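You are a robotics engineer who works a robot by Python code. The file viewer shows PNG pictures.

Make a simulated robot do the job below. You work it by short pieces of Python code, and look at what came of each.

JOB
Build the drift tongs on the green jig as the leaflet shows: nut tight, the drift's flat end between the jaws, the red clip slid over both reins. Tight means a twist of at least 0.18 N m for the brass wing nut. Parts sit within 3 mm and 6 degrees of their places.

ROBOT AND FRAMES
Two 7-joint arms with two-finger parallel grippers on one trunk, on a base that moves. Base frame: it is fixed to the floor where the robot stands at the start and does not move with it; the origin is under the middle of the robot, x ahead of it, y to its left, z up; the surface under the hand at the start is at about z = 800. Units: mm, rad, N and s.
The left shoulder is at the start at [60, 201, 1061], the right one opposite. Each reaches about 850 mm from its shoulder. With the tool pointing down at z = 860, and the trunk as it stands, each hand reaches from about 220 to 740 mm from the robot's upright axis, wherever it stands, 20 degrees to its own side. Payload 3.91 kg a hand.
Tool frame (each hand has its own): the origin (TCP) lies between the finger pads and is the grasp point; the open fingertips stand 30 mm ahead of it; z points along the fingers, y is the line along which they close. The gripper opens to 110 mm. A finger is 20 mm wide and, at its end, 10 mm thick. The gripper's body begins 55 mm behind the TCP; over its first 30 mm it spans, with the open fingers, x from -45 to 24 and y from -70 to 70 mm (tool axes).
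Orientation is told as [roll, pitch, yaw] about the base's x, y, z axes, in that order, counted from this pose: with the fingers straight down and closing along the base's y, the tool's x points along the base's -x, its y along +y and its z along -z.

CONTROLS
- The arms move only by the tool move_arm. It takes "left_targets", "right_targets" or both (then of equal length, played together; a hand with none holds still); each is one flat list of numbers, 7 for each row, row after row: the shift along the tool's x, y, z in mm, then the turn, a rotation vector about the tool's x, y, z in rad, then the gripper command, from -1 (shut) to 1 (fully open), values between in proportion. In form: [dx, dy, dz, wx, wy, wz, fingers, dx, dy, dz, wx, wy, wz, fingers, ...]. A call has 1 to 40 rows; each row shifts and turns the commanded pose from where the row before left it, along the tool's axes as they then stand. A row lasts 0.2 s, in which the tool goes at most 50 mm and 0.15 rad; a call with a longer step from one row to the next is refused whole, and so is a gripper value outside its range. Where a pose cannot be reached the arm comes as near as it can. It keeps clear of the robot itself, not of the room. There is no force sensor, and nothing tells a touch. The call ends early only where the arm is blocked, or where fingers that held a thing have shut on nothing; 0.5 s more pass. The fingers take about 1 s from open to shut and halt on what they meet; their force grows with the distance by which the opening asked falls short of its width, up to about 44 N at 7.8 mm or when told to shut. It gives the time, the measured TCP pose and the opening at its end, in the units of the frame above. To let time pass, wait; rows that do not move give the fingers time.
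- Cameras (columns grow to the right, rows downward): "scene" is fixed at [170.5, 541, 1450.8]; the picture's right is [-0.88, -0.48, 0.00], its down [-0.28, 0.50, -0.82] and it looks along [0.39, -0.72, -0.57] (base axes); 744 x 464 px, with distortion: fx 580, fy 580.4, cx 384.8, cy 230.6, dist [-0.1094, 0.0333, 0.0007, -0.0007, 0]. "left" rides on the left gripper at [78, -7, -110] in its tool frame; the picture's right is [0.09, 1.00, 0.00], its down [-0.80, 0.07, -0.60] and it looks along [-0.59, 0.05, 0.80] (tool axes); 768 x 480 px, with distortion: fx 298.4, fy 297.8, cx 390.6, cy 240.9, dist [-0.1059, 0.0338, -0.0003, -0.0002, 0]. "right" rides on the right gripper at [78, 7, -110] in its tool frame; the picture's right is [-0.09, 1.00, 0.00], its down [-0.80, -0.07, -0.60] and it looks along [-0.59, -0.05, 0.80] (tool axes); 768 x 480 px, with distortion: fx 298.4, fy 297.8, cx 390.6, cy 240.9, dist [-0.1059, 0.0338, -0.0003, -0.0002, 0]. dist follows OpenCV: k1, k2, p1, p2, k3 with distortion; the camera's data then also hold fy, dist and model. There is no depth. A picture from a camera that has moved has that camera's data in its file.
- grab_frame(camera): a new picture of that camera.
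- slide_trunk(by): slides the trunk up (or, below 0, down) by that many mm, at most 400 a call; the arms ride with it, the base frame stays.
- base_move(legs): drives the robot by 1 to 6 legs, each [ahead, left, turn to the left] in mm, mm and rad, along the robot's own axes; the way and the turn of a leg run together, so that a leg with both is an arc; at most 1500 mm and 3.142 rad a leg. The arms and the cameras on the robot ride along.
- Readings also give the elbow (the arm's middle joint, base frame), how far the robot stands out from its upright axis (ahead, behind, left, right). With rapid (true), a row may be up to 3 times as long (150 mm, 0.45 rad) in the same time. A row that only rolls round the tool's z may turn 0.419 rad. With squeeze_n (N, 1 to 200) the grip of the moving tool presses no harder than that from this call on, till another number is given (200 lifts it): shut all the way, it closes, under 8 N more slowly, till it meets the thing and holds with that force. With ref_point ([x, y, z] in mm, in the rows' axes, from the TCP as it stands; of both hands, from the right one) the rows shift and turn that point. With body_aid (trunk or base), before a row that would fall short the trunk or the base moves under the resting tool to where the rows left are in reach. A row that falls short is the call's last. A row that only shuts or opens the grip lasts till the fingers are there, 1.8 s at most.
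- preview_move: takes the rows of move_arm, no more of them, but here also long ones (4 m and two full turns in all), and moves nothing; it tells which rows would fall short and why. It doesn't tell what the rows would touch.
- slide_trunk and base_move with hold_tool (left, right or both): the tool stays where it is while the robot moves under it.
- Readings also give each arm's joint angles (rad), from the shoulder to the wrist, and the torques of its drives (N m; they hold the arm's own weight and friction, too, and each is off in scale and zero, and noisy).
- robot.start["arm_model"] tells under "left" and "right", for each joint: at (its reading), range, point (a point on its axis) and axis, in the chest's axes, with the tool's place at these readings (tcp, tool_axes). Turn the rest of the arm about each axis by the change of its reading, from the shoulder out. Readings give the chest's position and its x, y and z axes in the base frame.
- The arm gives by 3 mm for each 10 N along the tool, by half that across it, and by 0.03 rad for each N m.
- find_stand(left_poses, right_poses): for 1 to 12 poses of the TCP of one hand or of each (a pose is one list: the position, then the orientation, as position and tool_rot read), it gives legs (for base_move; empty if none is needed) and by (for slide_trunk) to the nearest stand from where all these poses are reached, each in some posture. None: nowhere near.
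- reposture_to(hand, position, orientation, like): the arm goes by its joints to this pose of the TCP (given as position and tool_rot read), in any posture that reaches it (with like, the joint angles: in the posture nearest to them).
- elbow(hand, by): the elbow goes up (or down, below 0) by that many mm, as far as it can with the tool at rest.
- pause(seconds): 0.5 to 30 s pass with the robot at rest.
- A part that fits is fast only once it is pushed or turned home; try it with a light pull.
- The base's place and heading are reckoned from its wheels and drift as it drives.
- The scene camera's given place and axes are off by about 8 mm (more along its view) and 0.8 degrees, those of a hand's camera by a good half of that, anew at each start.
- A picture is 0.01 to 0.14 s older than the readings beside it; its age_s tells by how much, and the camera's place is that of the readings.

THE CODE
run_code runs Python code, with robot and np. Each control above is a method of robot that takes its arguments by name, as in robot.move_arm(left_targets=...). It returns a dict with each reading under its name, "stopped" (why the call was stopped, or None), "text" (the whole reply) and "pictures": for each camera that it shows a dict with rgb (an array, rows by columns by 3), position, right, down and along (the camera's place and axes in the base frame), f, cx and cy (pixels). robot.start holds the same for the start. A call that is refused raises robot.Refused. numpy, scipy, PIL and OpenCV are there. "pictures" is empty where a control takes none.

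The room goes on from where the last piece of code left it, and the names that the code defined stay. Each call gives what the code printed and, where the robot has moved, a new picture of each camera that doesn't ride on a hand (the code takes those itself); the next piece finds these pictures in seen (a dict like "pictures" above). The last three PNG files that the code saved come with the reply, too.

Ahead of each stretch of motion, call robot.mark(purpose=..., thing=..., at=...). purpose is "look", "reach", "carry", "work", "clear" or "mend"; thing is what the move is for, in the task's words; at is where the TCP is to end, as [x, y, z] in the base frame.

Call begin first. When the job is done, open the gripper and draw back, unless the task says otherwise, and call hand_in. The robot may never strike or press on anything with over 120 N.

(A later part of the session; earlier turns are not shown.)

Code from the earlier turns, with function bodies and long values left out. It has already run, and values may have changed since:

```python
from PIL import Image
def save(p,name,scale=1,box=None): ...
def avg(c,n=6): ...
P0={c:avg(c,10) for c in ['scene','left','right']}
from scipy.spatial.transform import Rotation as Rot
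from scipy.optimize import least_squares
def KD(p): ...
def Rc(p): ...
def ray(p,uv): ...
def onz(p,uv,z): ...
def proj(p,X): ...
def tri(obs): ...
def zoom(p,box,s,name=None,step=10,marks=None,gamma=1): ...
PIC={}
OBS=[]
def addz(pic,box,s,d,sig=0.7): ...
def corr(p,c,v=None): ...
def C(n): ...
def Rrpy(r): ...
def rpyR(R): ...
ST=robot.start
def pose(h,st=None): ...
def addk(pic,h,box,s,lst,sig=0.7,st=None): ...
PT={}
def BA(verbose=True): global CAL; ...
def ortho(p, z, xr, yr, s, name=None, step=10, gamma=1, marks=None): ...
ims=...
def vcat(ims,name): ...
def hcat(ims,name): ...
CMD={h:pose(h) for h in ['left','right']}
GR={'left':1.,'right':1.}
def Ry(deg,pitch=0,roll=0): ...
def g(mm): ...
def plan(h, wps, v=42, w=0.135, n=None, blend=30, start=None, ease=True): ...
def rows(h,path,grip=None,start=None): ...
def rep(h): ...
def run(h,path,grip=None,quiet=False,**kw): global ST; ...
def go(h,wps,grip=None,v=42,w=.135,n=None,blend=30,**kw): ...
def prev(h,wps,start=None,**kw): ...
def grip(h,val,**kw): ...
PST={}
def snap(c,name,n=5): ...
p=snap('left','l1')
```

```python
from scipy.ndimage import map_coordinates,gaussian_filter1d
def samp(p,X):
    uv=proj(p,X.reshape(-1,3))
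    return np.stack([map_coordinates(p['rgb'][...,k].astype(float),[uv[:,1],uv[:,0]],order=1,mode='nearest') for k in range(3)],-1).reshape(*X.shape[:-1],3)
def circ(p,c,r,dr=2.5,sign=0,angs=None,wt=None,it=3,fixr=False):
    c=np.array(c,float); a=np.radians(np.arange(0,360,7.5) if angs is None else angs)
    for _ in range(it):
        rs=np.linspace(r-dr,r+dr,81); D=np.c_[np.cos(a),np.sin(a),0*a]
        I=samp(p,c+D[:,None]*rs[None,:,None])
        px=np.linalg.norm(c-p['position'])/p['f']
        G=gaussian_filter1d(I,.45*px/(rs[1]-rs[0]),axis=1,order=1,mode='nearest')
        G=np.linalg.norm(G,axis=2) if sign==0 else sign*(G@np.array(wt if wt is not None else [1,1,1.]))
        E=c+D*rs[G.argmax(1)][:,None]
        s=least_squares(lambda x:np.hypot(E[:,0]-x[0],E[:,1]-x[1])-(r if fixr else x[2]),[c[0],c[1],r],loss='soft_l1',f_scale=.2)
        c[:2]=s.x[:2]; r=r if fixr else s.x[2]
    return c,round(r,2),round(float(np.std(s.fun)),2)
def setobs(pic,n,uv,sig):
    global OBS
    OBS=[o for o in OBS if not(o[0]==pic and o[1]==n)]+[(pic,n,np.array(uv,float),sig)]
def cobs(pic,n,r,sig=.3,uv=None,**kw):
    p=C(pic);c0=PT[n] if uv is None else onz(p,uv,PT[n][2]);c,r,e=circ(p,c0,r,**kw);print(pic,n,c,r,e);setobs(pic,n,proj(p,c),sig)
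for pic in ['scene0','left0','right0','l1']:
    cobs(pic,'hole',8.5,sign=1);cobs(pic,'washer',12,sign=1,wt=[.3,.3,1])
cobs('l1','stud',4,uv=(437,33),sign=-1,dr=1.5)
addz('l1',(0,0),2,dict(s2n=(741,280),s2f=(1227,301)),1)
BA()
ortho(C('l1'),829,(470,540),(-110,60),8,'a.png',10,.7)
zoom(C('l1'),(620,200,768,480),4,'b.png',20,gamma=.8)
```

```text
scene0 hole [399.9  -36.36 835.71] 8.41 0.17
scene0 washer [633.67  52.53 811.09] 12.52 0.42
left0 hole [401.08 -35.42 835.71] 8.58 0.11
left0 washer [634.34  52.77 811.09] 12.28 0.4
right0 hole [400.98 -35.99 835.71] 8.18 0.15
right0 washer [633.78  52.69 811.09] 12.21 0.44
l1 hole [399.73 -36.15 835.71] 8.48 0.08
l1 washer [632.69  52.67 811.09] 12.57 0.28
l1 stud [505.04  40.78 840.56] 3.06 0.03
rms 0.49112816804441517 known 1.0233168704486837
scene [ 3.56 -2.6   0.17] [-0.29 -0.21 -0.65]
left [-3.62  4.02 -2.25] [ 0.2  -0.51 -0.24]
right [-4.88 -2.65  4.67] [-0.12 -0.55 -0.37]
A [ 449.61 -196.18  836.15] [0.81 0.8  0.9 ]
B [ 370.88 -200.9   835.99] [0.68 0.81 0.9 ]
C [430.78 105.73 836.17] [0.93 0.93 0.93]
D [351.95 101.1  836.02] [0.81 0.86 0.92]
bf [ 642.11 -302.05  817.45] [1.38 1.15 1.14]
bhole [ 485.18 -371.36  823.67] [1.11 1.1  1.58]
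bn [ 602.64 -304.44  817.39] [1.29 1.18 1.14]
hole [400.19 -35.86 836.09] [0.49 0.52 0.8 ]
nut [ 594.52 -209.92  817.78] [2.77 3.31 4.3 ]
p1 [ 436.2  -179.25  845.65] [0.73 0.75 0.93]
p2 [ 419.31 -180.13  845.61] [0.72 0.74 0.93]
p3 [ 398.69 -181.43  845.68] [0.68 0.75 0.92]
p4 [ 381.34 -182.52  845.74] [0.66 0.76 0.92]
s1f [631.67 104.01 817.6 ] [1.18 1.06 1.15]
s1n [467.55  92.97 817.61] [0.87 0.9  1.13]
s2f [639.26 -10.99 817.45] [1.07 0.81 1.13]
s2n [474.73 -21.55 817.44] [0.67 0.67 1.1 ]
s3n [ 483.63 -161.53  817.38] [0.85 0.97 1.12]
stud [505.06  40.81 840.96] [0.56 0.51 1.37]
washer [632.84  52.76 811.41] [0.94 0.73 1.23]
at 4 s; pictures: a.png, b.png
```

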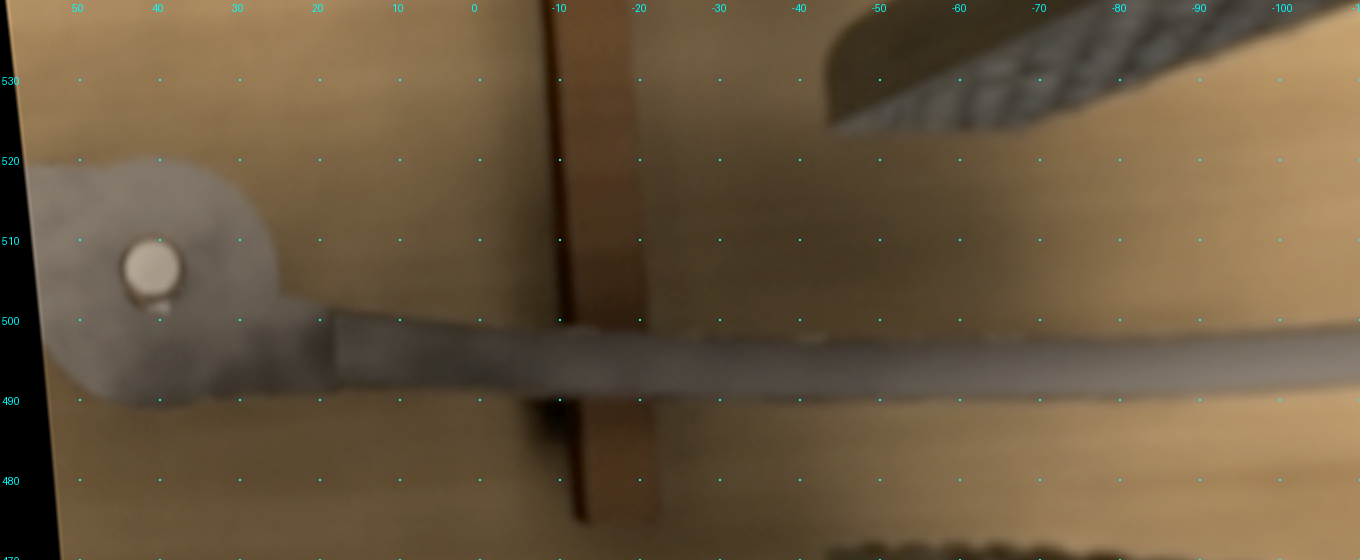

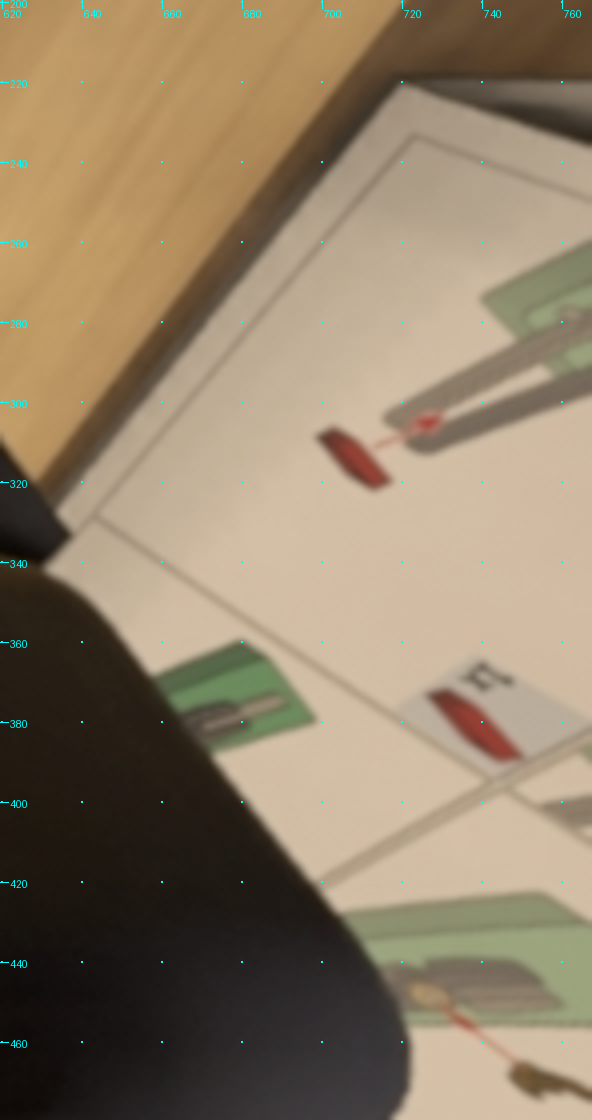

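```python
def sync(h): CMD[h]=pose(h)
sync('left')
go('left',[((493.9,-38,849),Ry(-90.7))],v=25)
p=snap('left','l2')
grip('left',-1)
p=snap('left','l3')
vcat([zoom(C('l2'),(200,0,600,280),2,step=20,gamma=.7),zoom(p,(200,0,600,280),2,step=20,gamma=.7)],'a.png')
for n in ['l2','l3']: print(circ(C(n),PT['stud'],3.06,sign=-1,dr=1.5),circ(C(n),PT['hole'],8.5,sign=1))
```

```text
left t 4.7 pos [493.2 -36.4 848.2] rpy° [  0.17  -0.17 -90.58] err [-0.7  1.6 -0.8] [-0.17 -0.17  0.12] open 40.5 stopped None
   q [-0.363, 1.077, 0.169, 1.428, -0.606, 0.897, -0.681] tau [-5.8, -15.89, 1.91, -3.46, -0.07, -0.14, 0.07]
left t 5.7 pos [493.5 -36.7 848.7] rpy° [  0.11  -0.17 -90.58] err [-0.4  1.3 -0.3] [-0.17 -0.11  0.12] open 7.7 stopped None
   q [-0.365, 1.077, 0.171, 1.426, -0.604, 0.901, -0.682] tau [-6.12, -15.91, 2.2, -3.27, -0.04, -0.01, 0.11]
(array([506.07,  39.57, 840.96]), np.float64(3.06), 0.02) (array([400.16, -37.66, 836.09]), np.float64(8.56), 0.09)
(array([504.61,  40.25, 840.96]), np.float64(3.08), 0.03) (array([399.28, -37.27, 836.09]), np.float64(8.56), 0.09)
at 6 s; pictures: scene, a.png
```

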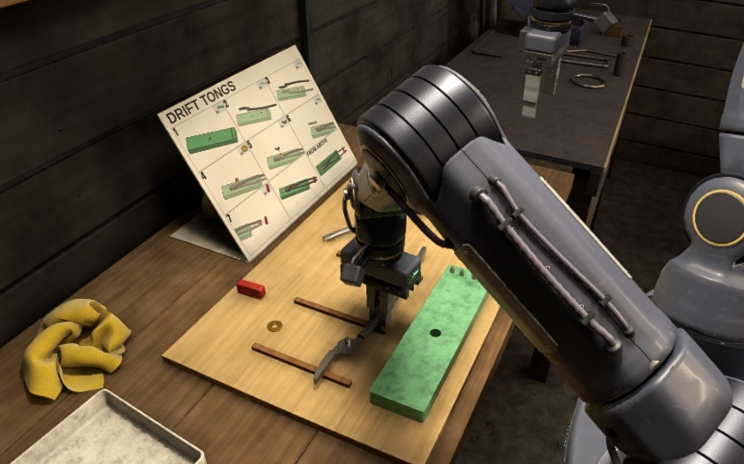

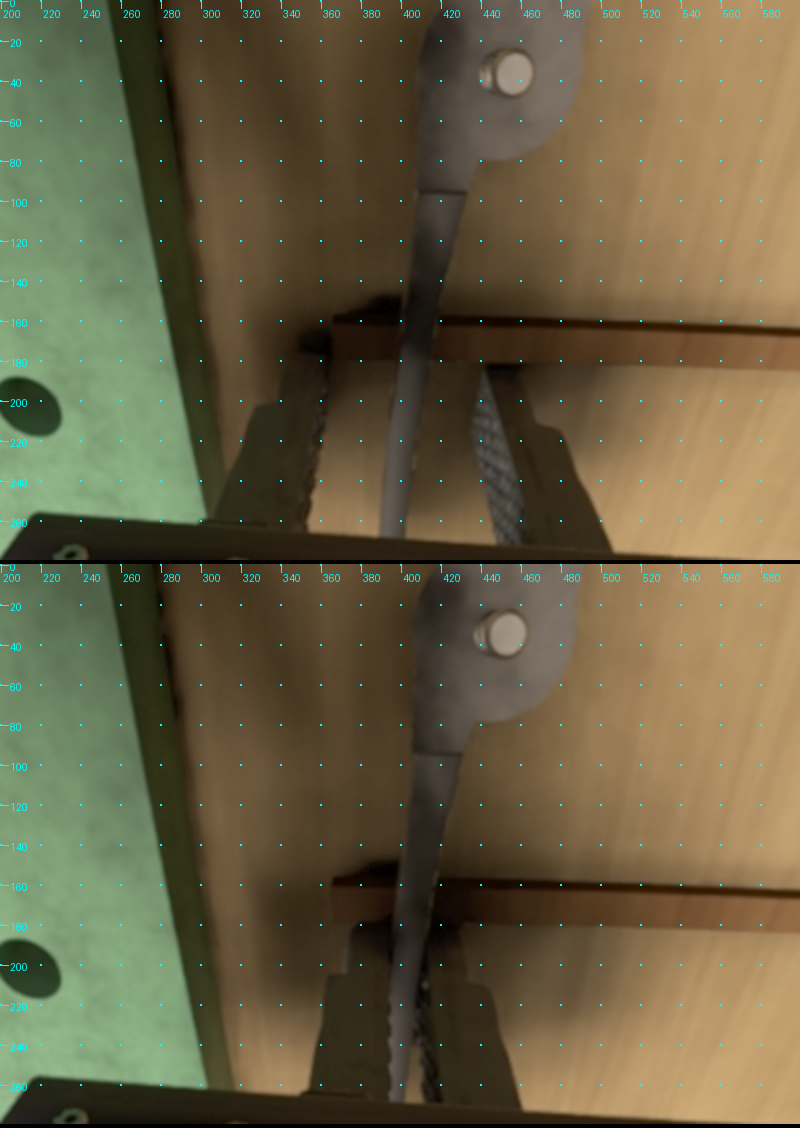

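```python
s=snap('scene','s3')
t,R=pose('left')
stud_t=R.T@(np.array([504.6,40.5,841])-t);print(stud_t)
Rg=Ry(-91.4); tg=np.r_[PT['hole'][:2],859.6]-Rg@stud_t;print(tg)
robot.mark(purpose='carry',thing='grey tong half with the stud',at=[float(x) for x in tg.round()])
go('left',[((493,-38,905),None),((tg[0],tg[1],905),Rg),(tg+[0,0,14],Rg)],v=32)
p=snap('left','l4');s=snap('scene','s4');r=snap('right','r4')
save(p,'a.png',2);zoom(s,(370,230,520,380),7,'b.png',10,gamma=.7);zoom(r,(440,30,768,200),4,'c.png',20,gamma=.7)
print(circ(p,np.r_[PT['hole'][:2],873.6],3.06,sign=-1,dr=2))
```

```text
[77.33 10.3   7.49]
[ 388.01 -112.91  867.09]
left t 7.8 pos [ 388.2 -112.6  879.3] rpy° [  0.     0.06 -91.5 ] err [ 0.19  0.31 -1.79] [ 0.06 -0.   -0.1 ] open 7.7 stopped None
   q [-0.607, 1.005, 0.201, 1.606, -0.571, 0.874, -0.417] tau [-5.3, -16.78, 2.44, -3.97, -0.05, 0.02, 0.13]
(array([399.02, -34.62, 873.6 ]), np.float64(3.08), 0.02)
at 8 s; pictures: scene, a.png, b.png, c.png
```

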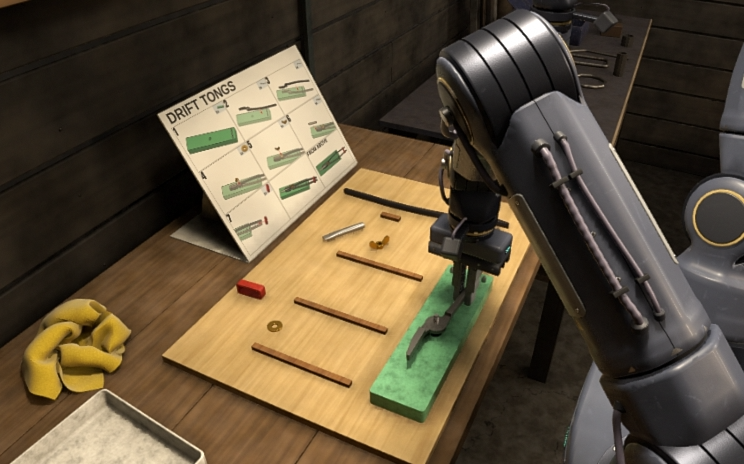

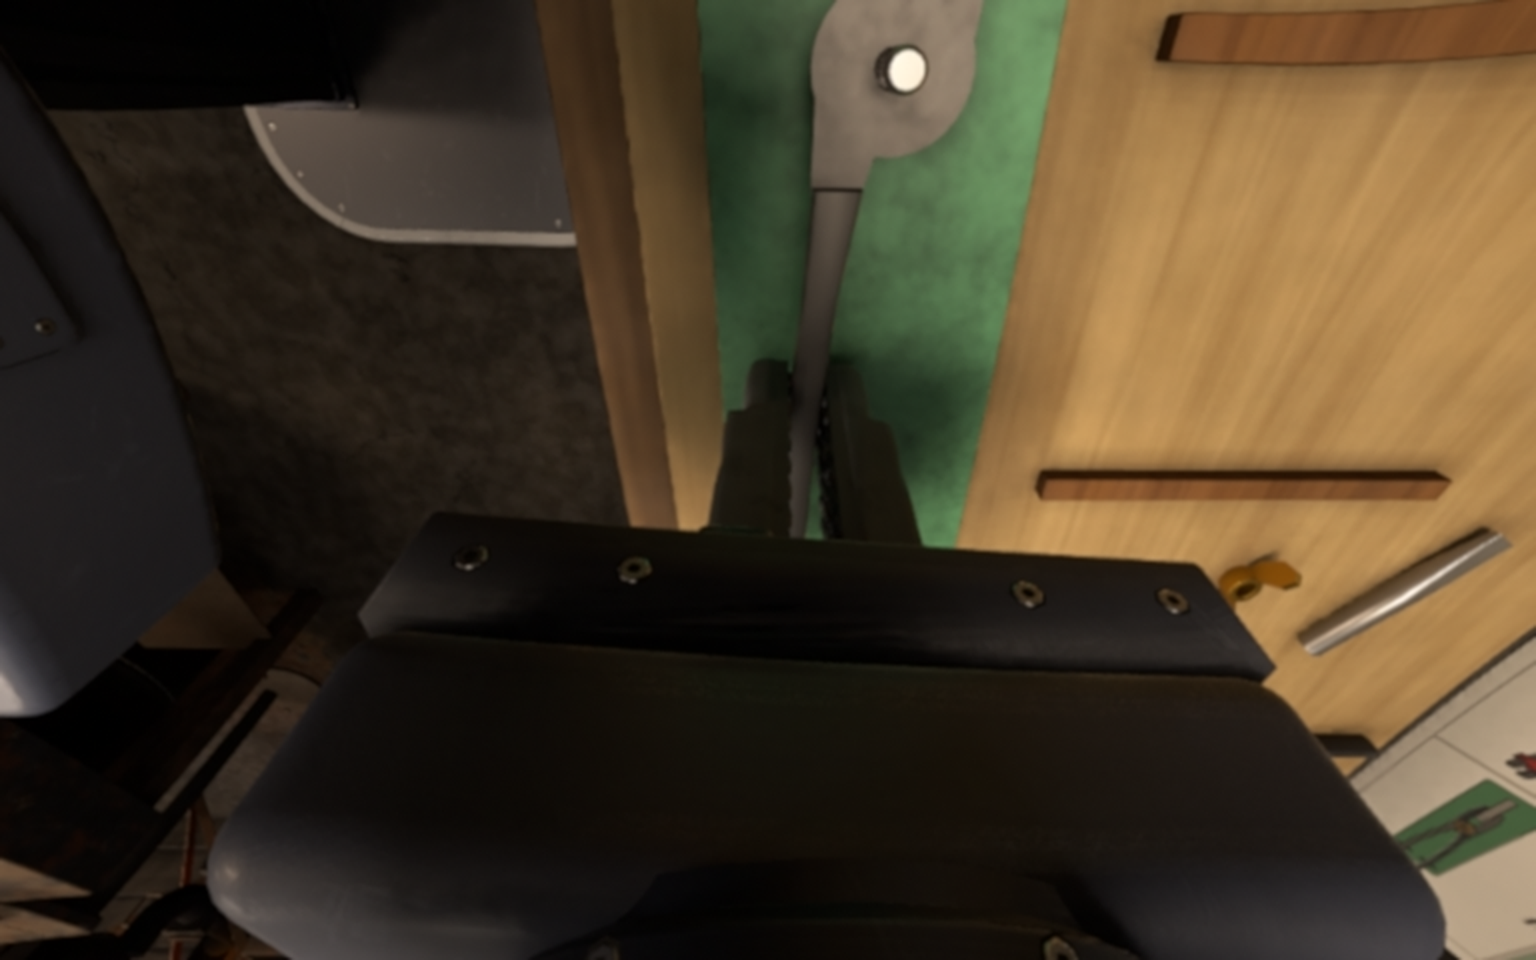

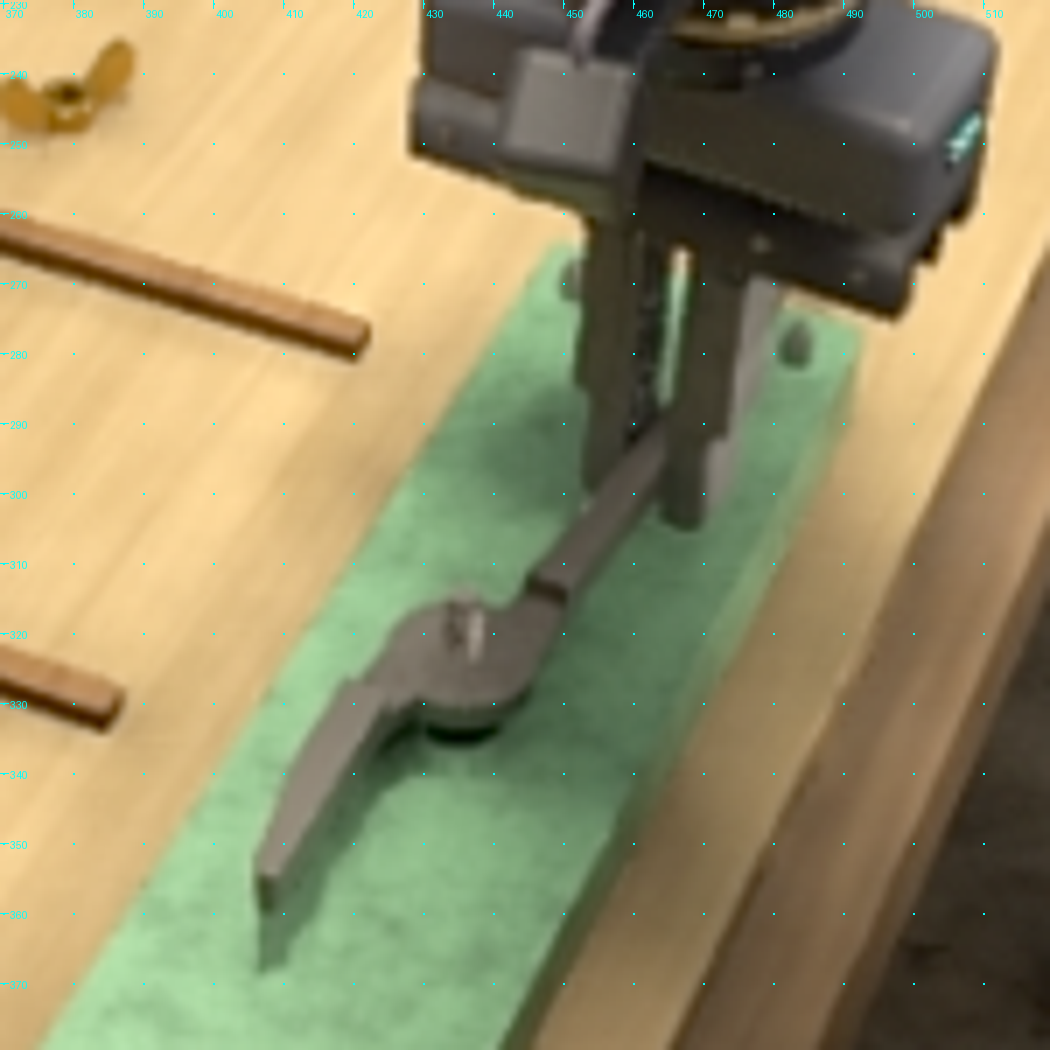

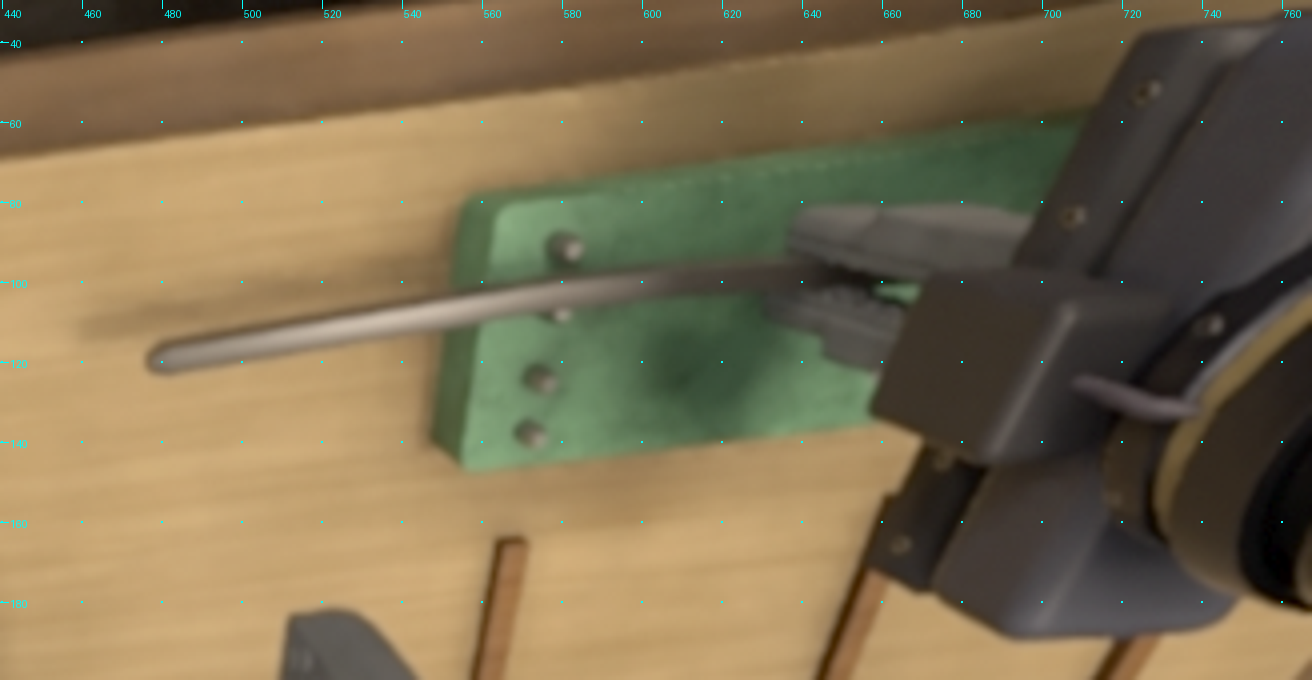

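```python
def edge(p,a,b,w=3,sign=0,wt=None,n=30):
    # offset (mm, along the left normal of a->b) of the strongest edge near the segment; returns points
    a=np.array(a,float);b=np.array(b,float);d=(b-a)/np.linalg.norm(b-a);nn=np.array([-d[1],d[0],0])
    ts=np.linspace(0,1,n);rs=np.linspace(-w,w,121);B=a+(b-a)*ts[:,None]
    I=samp(p,B[:,None]+nn*rs[None,:,None]);px=np.linalg.norm((a+b)/2-p['position'])/p['f']
    G=gaussian_filter1d(I,.5*px/(rs[1]-rs[0]),axis=1,order=1,mode='nearest')
    G=np.linalg.norm(G,axis=2) if sign==0 else sign*(G@np.array(wt if wt is not None else [1,1,1.]))
    o=rs[G.argmax(1)]
    s=least_squares(lambda x:x[0]+(x[1]-x[0])*ts-o,[np.median(o)]*2,loss='soft_l1',f_scale=.15)
    return a+nn*s.x[0],b+nn*s.x[1],round(float(np.std(s.fun)),2)
HO=PT['hole'].copy()
u=(PT['p1']+PT['p2']+PT['p3']+PT['p4'])/4-HO;u[2]=0;u/=np.linalg.norm(u);vv=np.array([-u[1],u[0],0]);print(u,vv,np.degrees(np.arctan2(u[0],-u[1])))
def J(a,b,z): return np.r_[(HO+u*a+vv*b)[:2],z]
def toJ(X): X=np.array(X,float);return np.array([(X-HO)@u,(X-HO)@vv,X[2]])
print([toJ(PT[k]) for k in ['p1','p2','p3','p4','A','B','C','D']])
for n,a0,a1 in [('l4',0,100),('l1',-70,60),('left0',-100,120),('r4',100,155),('right0',100,155)]:
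    for b,sg in [(-40,1),(40,-1)]:
        e=edge(C(n),J(a0,b,836),J(a1,b,836),3,sg,[-1,1,0]);print(n,toJ(e[0]),toJ(e[1]),e[2])
print(toJ(circ(C('l4'),np.r_[PT['hole'][:2],872],3.06,sign=-1,dr=2)[0]))
hcat([ortho(C('r4'),845.7,(365,450),(-215,-150),8,None,10,.7,marks=[PT[k] for k in ['p1','p2','p3','p4']]),ortho(C('r4'),855,(365,450),(-215,-150),8,None,10,.7,marks=[PT[k] for k in ['p1','p2','p3','p4']])],'a.png')
hcat([ortho(C('s4'),855,(370,430),(-70,50),6,None,10,.7,marks=[HO]),ortho(C('s3'),823.5,(475,535),(6.5,126.5),6,None,10,.7,marks=[PT['stud']])],'b.png')
vcat([ortho(C('l4'),817.5,(460,540),(-180,0),6,None,10,.7),ortho(C('l1'),817.5,(460,540),(-180,0),6,None,10,.7)],'c.png')
```

```text
[ 0.06 -1.    0.  ] [1.   0.06 0.  ] 3.430500575886005
[array([145.29,  27.36, 845.65]), array([145.16,  10.45, 845.61]), array([145.22, -10.21, 845.68]), array([145.27, -27.6 , 845.74]), array([162.99,  39.74, 836.15]), array([162.99, -39.13, 835.99]), array([-139.5 ,   39.01,  836.17]), array([-139.59,  -39.96,  836.02])]
l4 [ -0.   -40.88 836.  ] [100.   -40.79 836.  ] 0.17
l4 [ -0.    38.75 836.  ] [100.    39.18 836.  ] 0.05
l1 [-70.   -40.12 836.  ] [ 60.   -39.46 836.  ] 0.05
l1 [-70.    39.32 836.  ] [ 60.    39.68 836.  ] 0.63
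left0 [-100.    -39.73  836.  ] [120.   -39.19 836.  ] 0.09
left0 [-100.     40.19  836.  ] [120.    40.84 836.  ] 0.11
r4 [100.   -42.23 836.  ] [155.  -41.9 836. ] 0.32
r4 [100.    40.08 836.  ] [155.   40.2 836. ] 0.09
right0 [100.   -41.55 836.  ] [155.   -41.77 836.  ] 0.44
right0 [100.    40.21 836.  ] [155.    40.16 836.  ] 0.11
[ -1.3   -0.82 872.  ]
at 8 s; pictures: a.png, b.png, c.png
```

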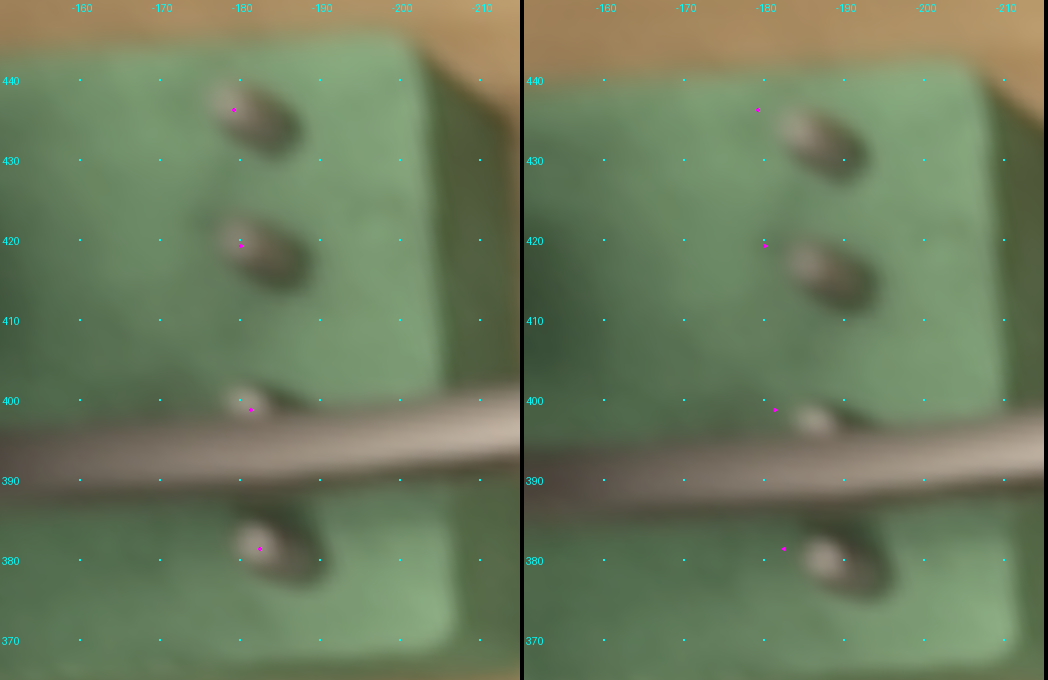

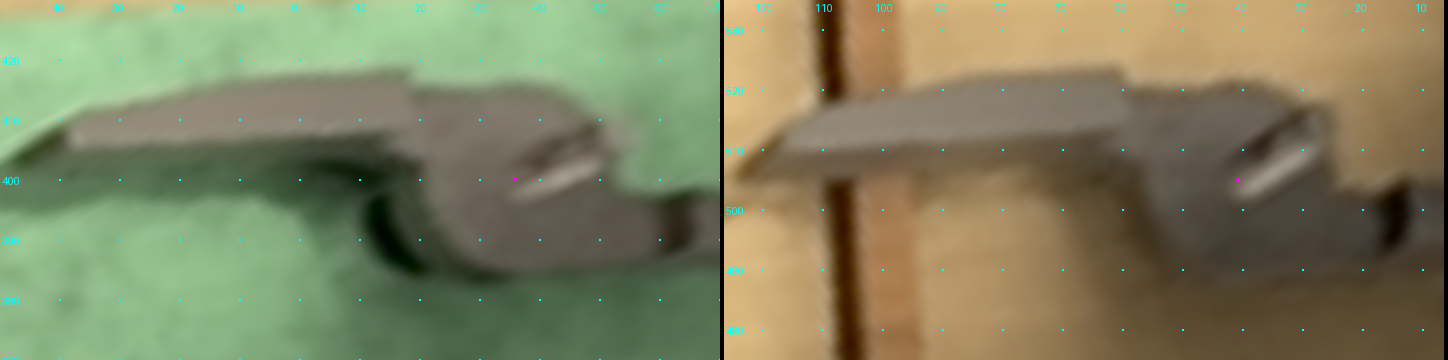

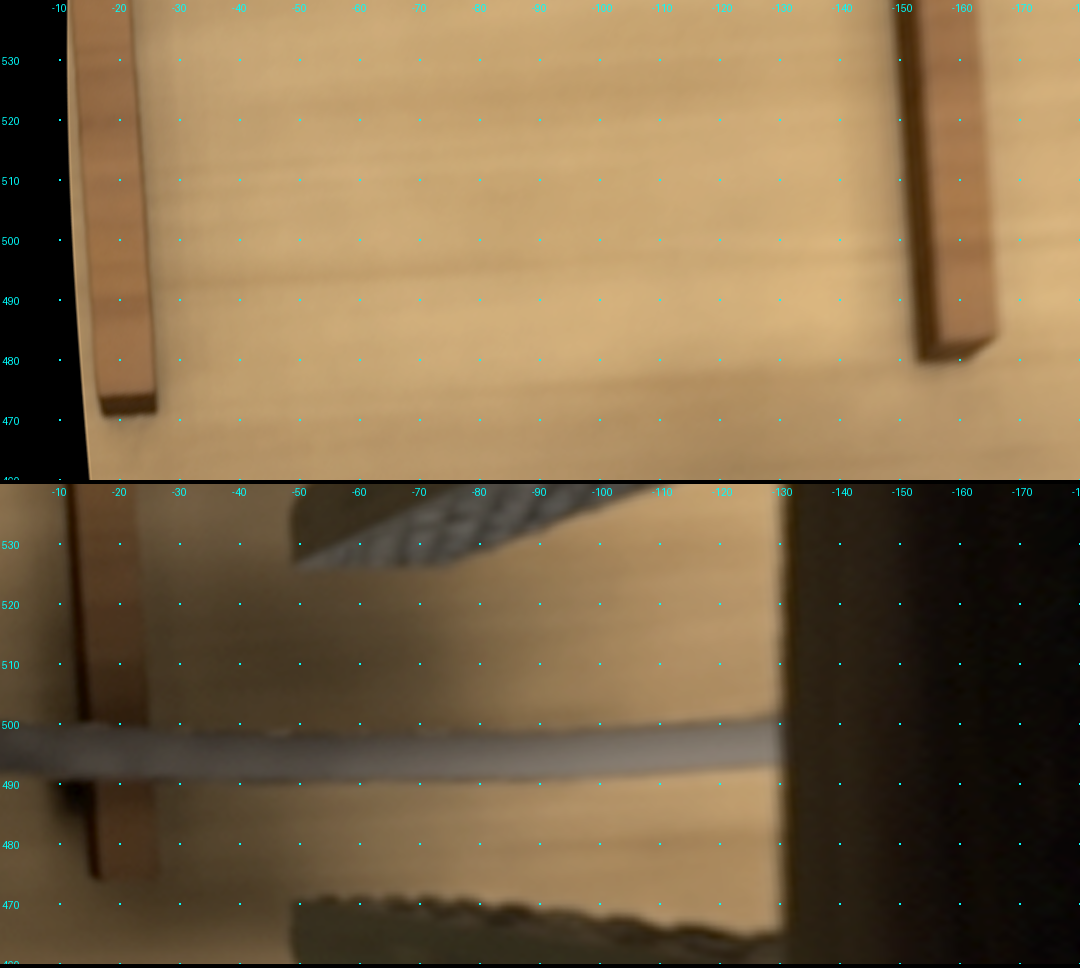

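```python
def rel(h,d,dyaw=0,grip=None,**kw):
    p,R=CMD[h];return go(h,[(p+np.array(d,float),Rot.from_euler('z',dyaw,degrees=True).as_matrix()@R)],grip,**kw)
c=CMD['left'][0]
go('left',[(c+[-.3,-.9,-3],None),(c+[-.3,-.9,-13.3],None)],v=5)
p=snap('left','l5');s=snap('scene','s5');r=snap('right','r5')
hcat([zoom(p,(300,0,560,280),2,step=20),zoom(s,(390,260,500,380),5,None,10,gamma=.7),zoom(r,(540,60,680,160),4,None,20,gamma=.7)],'a.png')
for n,z in [('l4',872),('l5',859.6)]:
    c=circ(C(n),np.r_[PT['hole'][:2],z],3.06,sign=-1,dr=2)[0];print(toJ(c),proj(C(n),c))
for b,sg in [(-40,1),(40,-1)]:
    e=edge(p,J(0,b,836),J(90,b,836),3,sg,[-1,1,0]);print(toJ(e[0]),toJ(e[1]),e[2])
```

```text
left t 8.9 pos [ 387.7 -113.3  870.9] rpy° [  0.11  -0.06 -91.39] err [-0.01  0.51  3.11] [-0.06 -0.11  0.01] open 7.7 stopped None
   q [-0.609, 1.028, 0.192, 1.606, -0.579, 0.85, -0.408] tau [-4.39, -13.56, 1.49, -2.46, -0.16, -0.05, 0.02]
[ -1.3   -0.82 872.  ] [452.96  34.76]
[ -1.67  -0.05 859.6 ] [452.66  34.66]
[  0.  -40.1 836. ] [ 90. -40. 836.] 0.09
[ -0.    40.05 836.  ] [ 90.    40.34 836.  ] 0.05
at 9 s; pictures: scene, a.png
```

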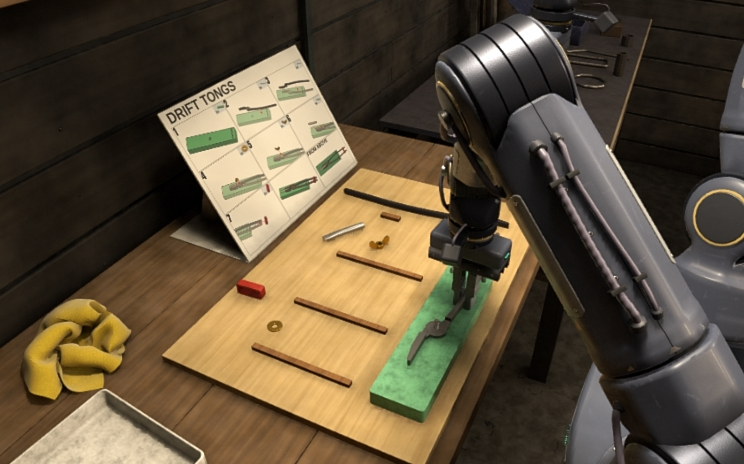

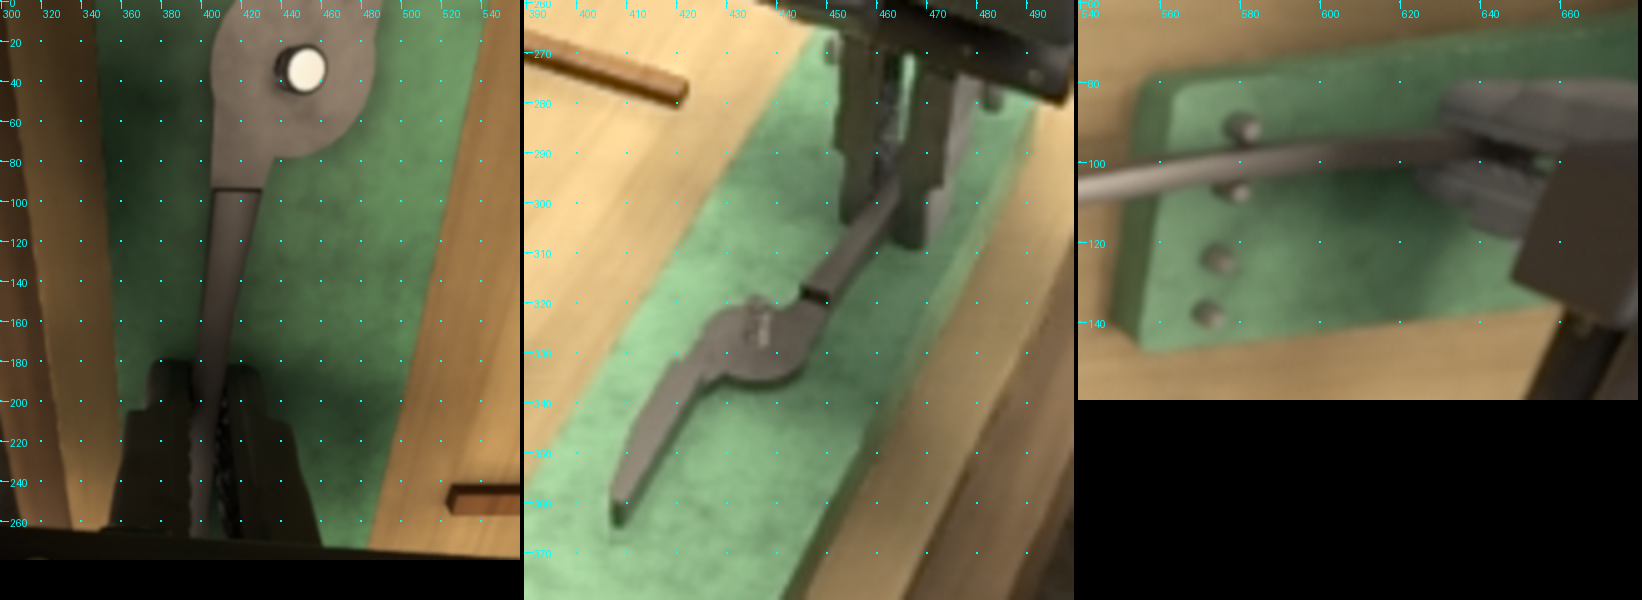

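```python
s=snap('scene','s5',10);r=snap('right','r5',10)
vcat([ortho(C('s5'),842,(370,430),(-70,60),8,None,10,.7,marks=[HO]),ortho(C('s3'),823.5,(475,535),(6.5,136.5),8,None,10,.7,marks=[PT['stud']])],'b.png')
hcat([ortho(C('r5'),845.7,(365,450),(-215,-150),8,None,10,.7,marks=[PT[k] for k in ['p1','p2','p3','p4']]),zoom(s,(398,335,438,378),14,None,10)],'a.png')
for n,z in [('l3',841),('l4',872),('l5',863.2)]:
    c0=PT['stud'] if n=='l3' else PT['hole']
    print(circ(C(n),np.r_[c0[:2],z],3.06,sign=-1,dr=2),circ(C(n),np.r_[c0[:2],z-17.5],15.5,dr=2,angs=np.r_[-90:10:5,160:180:5]))
for n in ['l1','l4','l5']:
    for dy in [5,-5]: print(n,edge(C(n),PT['s2n']+[30,dy+2,0],PT['s2n']+[100,dy+6.4,0],2.5))
```

```text
(array([504.6 ,  40.25, 841.  ]), np.float64(3.08), 0.03) (array([504.91,  40.21, 823.5 ]), np.float64(16.23), 0.13)
(array([399.29, -34.61, 872.  ]), np.float64(3.12), 0.02) (array([399.5 , -34.49, 854.5 ]), np.float64(16.32), 0.04)
(array([399.44, -34.21, 863.2 ]), np.float64(3.1), 0.02) (array([399.7 , -34.15, 845.7 ]), np.float64(16.2), 0.04)
l1 (array([504.74, -14.7 , 817.44]), array([574.59,  -7.86, 817.44]), 0.64)
l1 (array([504.75, -24.87, 817.44]), array([574.74, -20.17, 817.44]), 0.18)
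l4 (array([504.66, -13.35, 817.44]), array([574.79, -10.96, 817.44]), 0.97)
l4 (array([504.74, -24.65, 817.44]), array([574.72, -19.99, 817.44]), 0.29)
l5 (array([504.63, -12.92, 817.44]), array([574.73, -10.08, 817.44]), 1.56)
l5 (array([504.63, -22.95, 817.44]), array([574.69, -19.46, 817.44]), 0.5)
at 9 s; pictures: b.png, a.png
```

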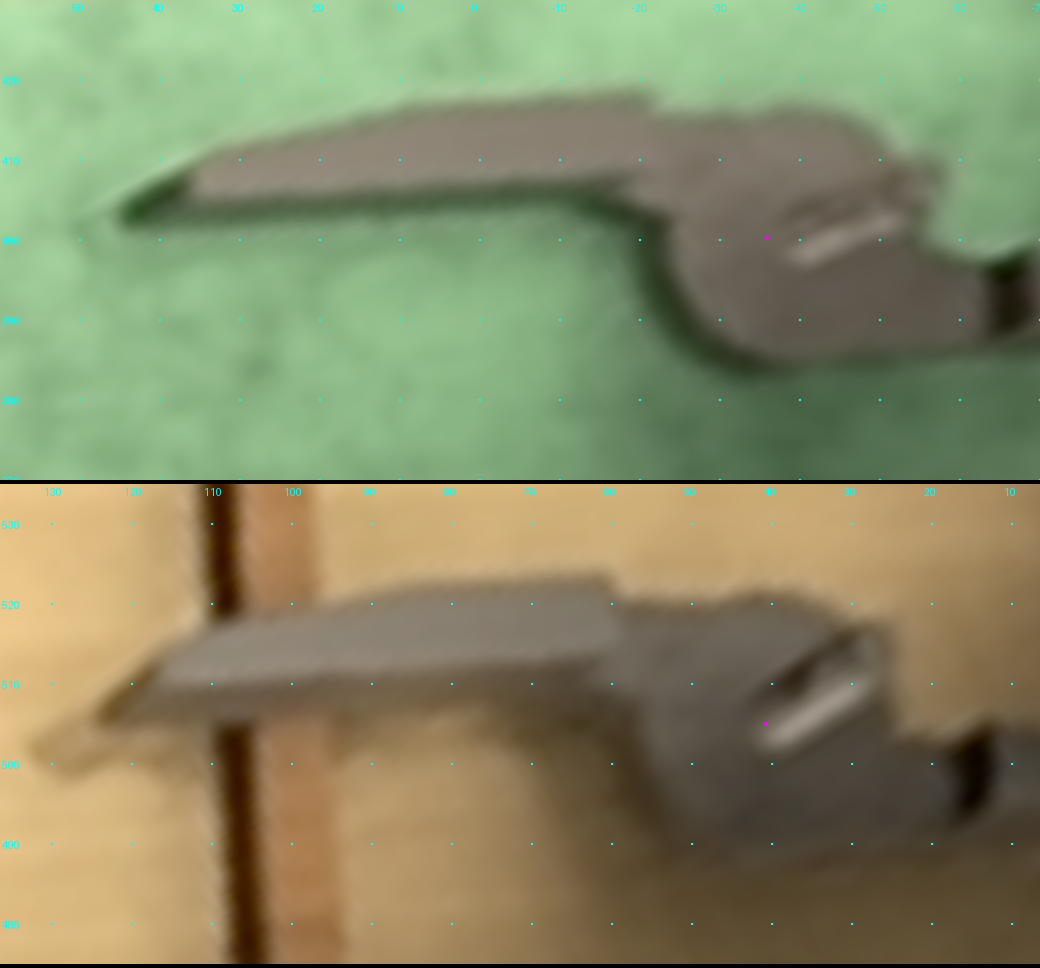

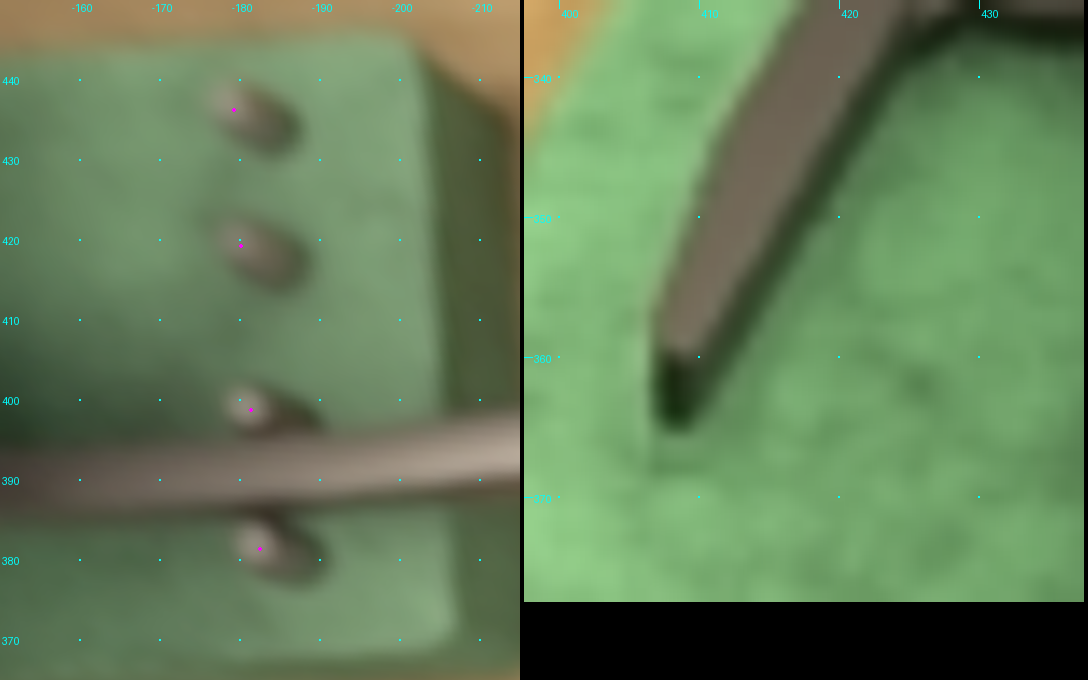

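```python
rel('left',[0.1,-1.5,-0.8],n=3)
p=snap('left','l6');s=snap('scene','s6');r=snap('right','r6')
vcat([ortho(C(n),842,(370,430),(-70,60),8,None,10,.7,marks=[HO]) for n in ['s5','s6']],'b.png')
z=pose('left')[0][2]-7.6
c=circ(p,np.r_[PT['hole'][:2],z],3.06,sign=-1,dr=2)[0];print(toJ(c),proj(p,c))
for b,sg in [(-40,1),(40,-1)]:
    e=edge(p,J(0,b,836),J(90,b,836),3,sg,[-1,1,0]);print(toJ(e[0]),toJ(e[1]),e[2])
for n in ['l1','l2','l4','l5','l6']:
    print(n,edge(C(n),PT['s2n']+[30,-3,0],PT['s2n']+[70,-.6,0],2.5,-1,[0,1,1]), toJ(circ(C(n),HO,8.5,sign=1)[0]) if n in['l1','l2'] else '')
```

```text
left t 9.7 pos [ 387.7 -113.3  870.9] rpy° [  0.11  -0.06 -91.39] err [-0.11  2.01  3.91] [-0.06 -0.11  0.01] open 7.7 stopped None
   q [-0.609, 1.03, 0.192, 1.604, -0.579, 0.85, -0.408] tau [-5.03, -11.28, 1.96, -2.48, 0.05, -0.56, 0.02]
[ -1.66  -0.64 863.3 ] [452.66  34.64]
[  0.   -40.04 836.  ] [ 90.   -40.04 836.  ] 0.11
[  0.    40.06 836.  ] [ 90.    40.36 836.  ] 0.06
l1 (array([504.75, -24.88, 817.44]), array([544.74, -22.27, 817.44]), 0.22) [  0.04  -0.22 836.09]
l2 (array([504.74, -24.6 , 817.44]), array([544.87, -24.36, 817.44]), 1.27) [  1.79  -0.14 836.09]
l4 (array([504.74, -24.7 , 817.44]), array([544.71, -21.81, 817.44]), 0.04) 
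l5 (array([504.65, -23.22, 817.44]), array([544.64, -20.54, 817.44]), 0.04) 
l6 (array([504.66, -23.22, 817.44]), array([544.64, -20.54, 817.44]), 0.05)
at 10 s; pictures: scene, b.png
```

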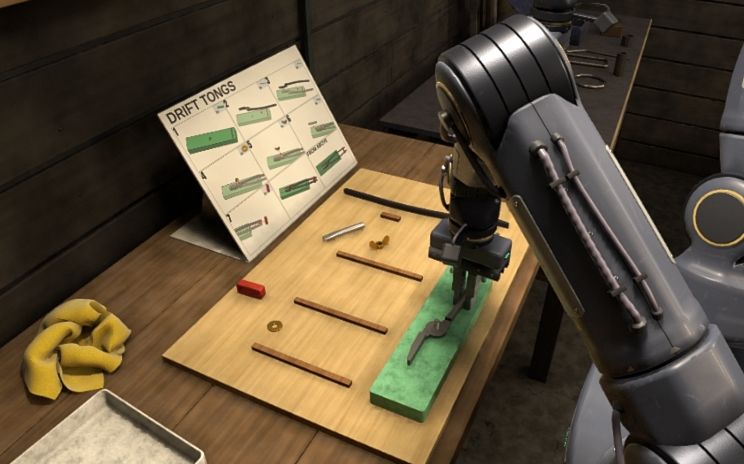

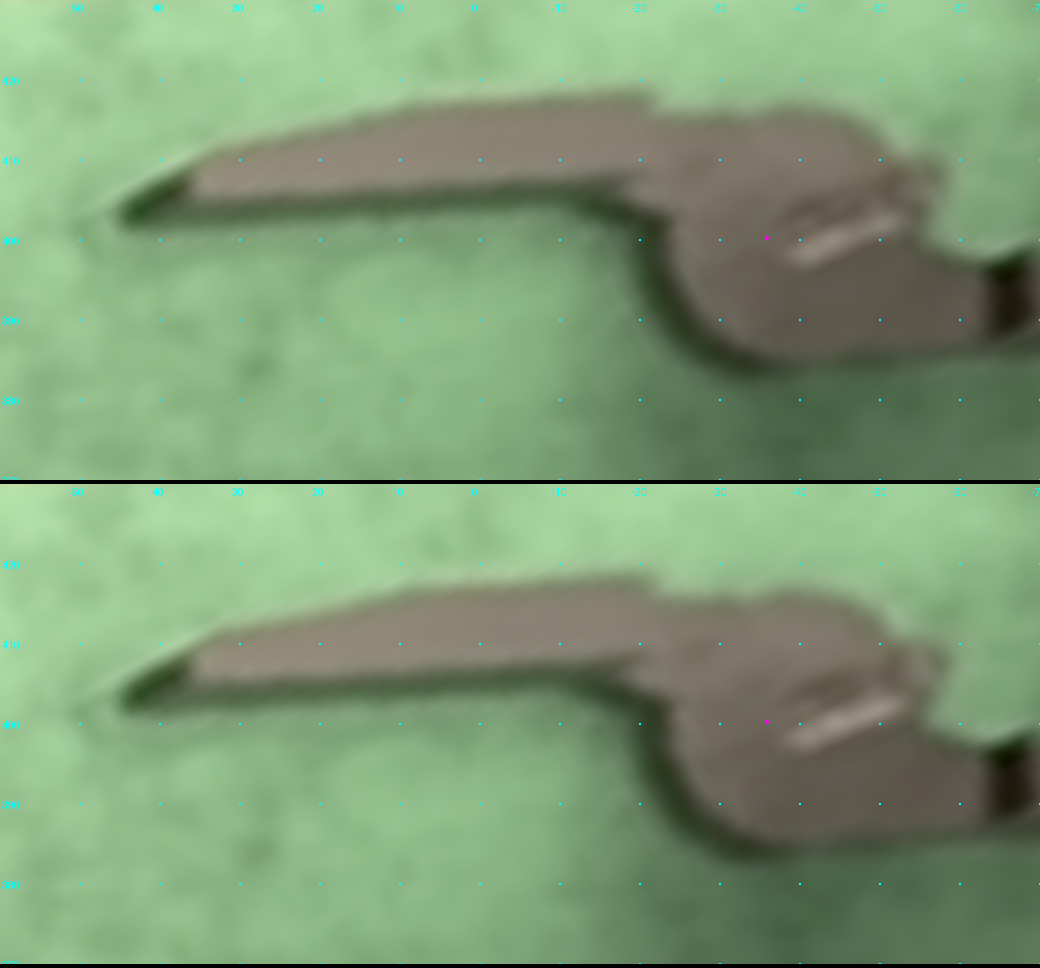

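```python
robot.mark(purpose='work',thing='grey tong half, pressed home on the jig',at=[388,-113,867])
rel('left',[0,1.7,-5],n=4)
p=snap('left','l7');s=snap('scene','s7')
vcat([ortho(C(n),842,(370,430),(-70,60),8,None,10,.7,marks=[HO]) for n in ['s6','s7']],'b.png')
z=pose('left')[0][2]-7.6
c=circ(p,np.r_[PT['hole'][:2],z],3.06,sign=-1,dr=2);print(c,toJ(c[0]),proj(p,c[0]))
```

```text
left t 10.6 pos [ 387.7 -113.3  870.9] rpy° [  0.11  -0.06 -91.39] err [-0.11  0.31  8.91] [-0.06 -0.11  0.01] open 7.7 stopped None
   q [-0.609, 1.03, 0.192, 1.602, -0.579, 0.85, -0.408] tau [-3.71, -8.59, 0.97, -0.17, 0.14, -0.59, 0.02]
(array([399.48, -34.3 , 863.3 ]), np.float64(3.09), 0.02) [ -1.6   -0.62 863.3 ] [452.59  34.64]
at 11 s; pictures: scene, b.png
```

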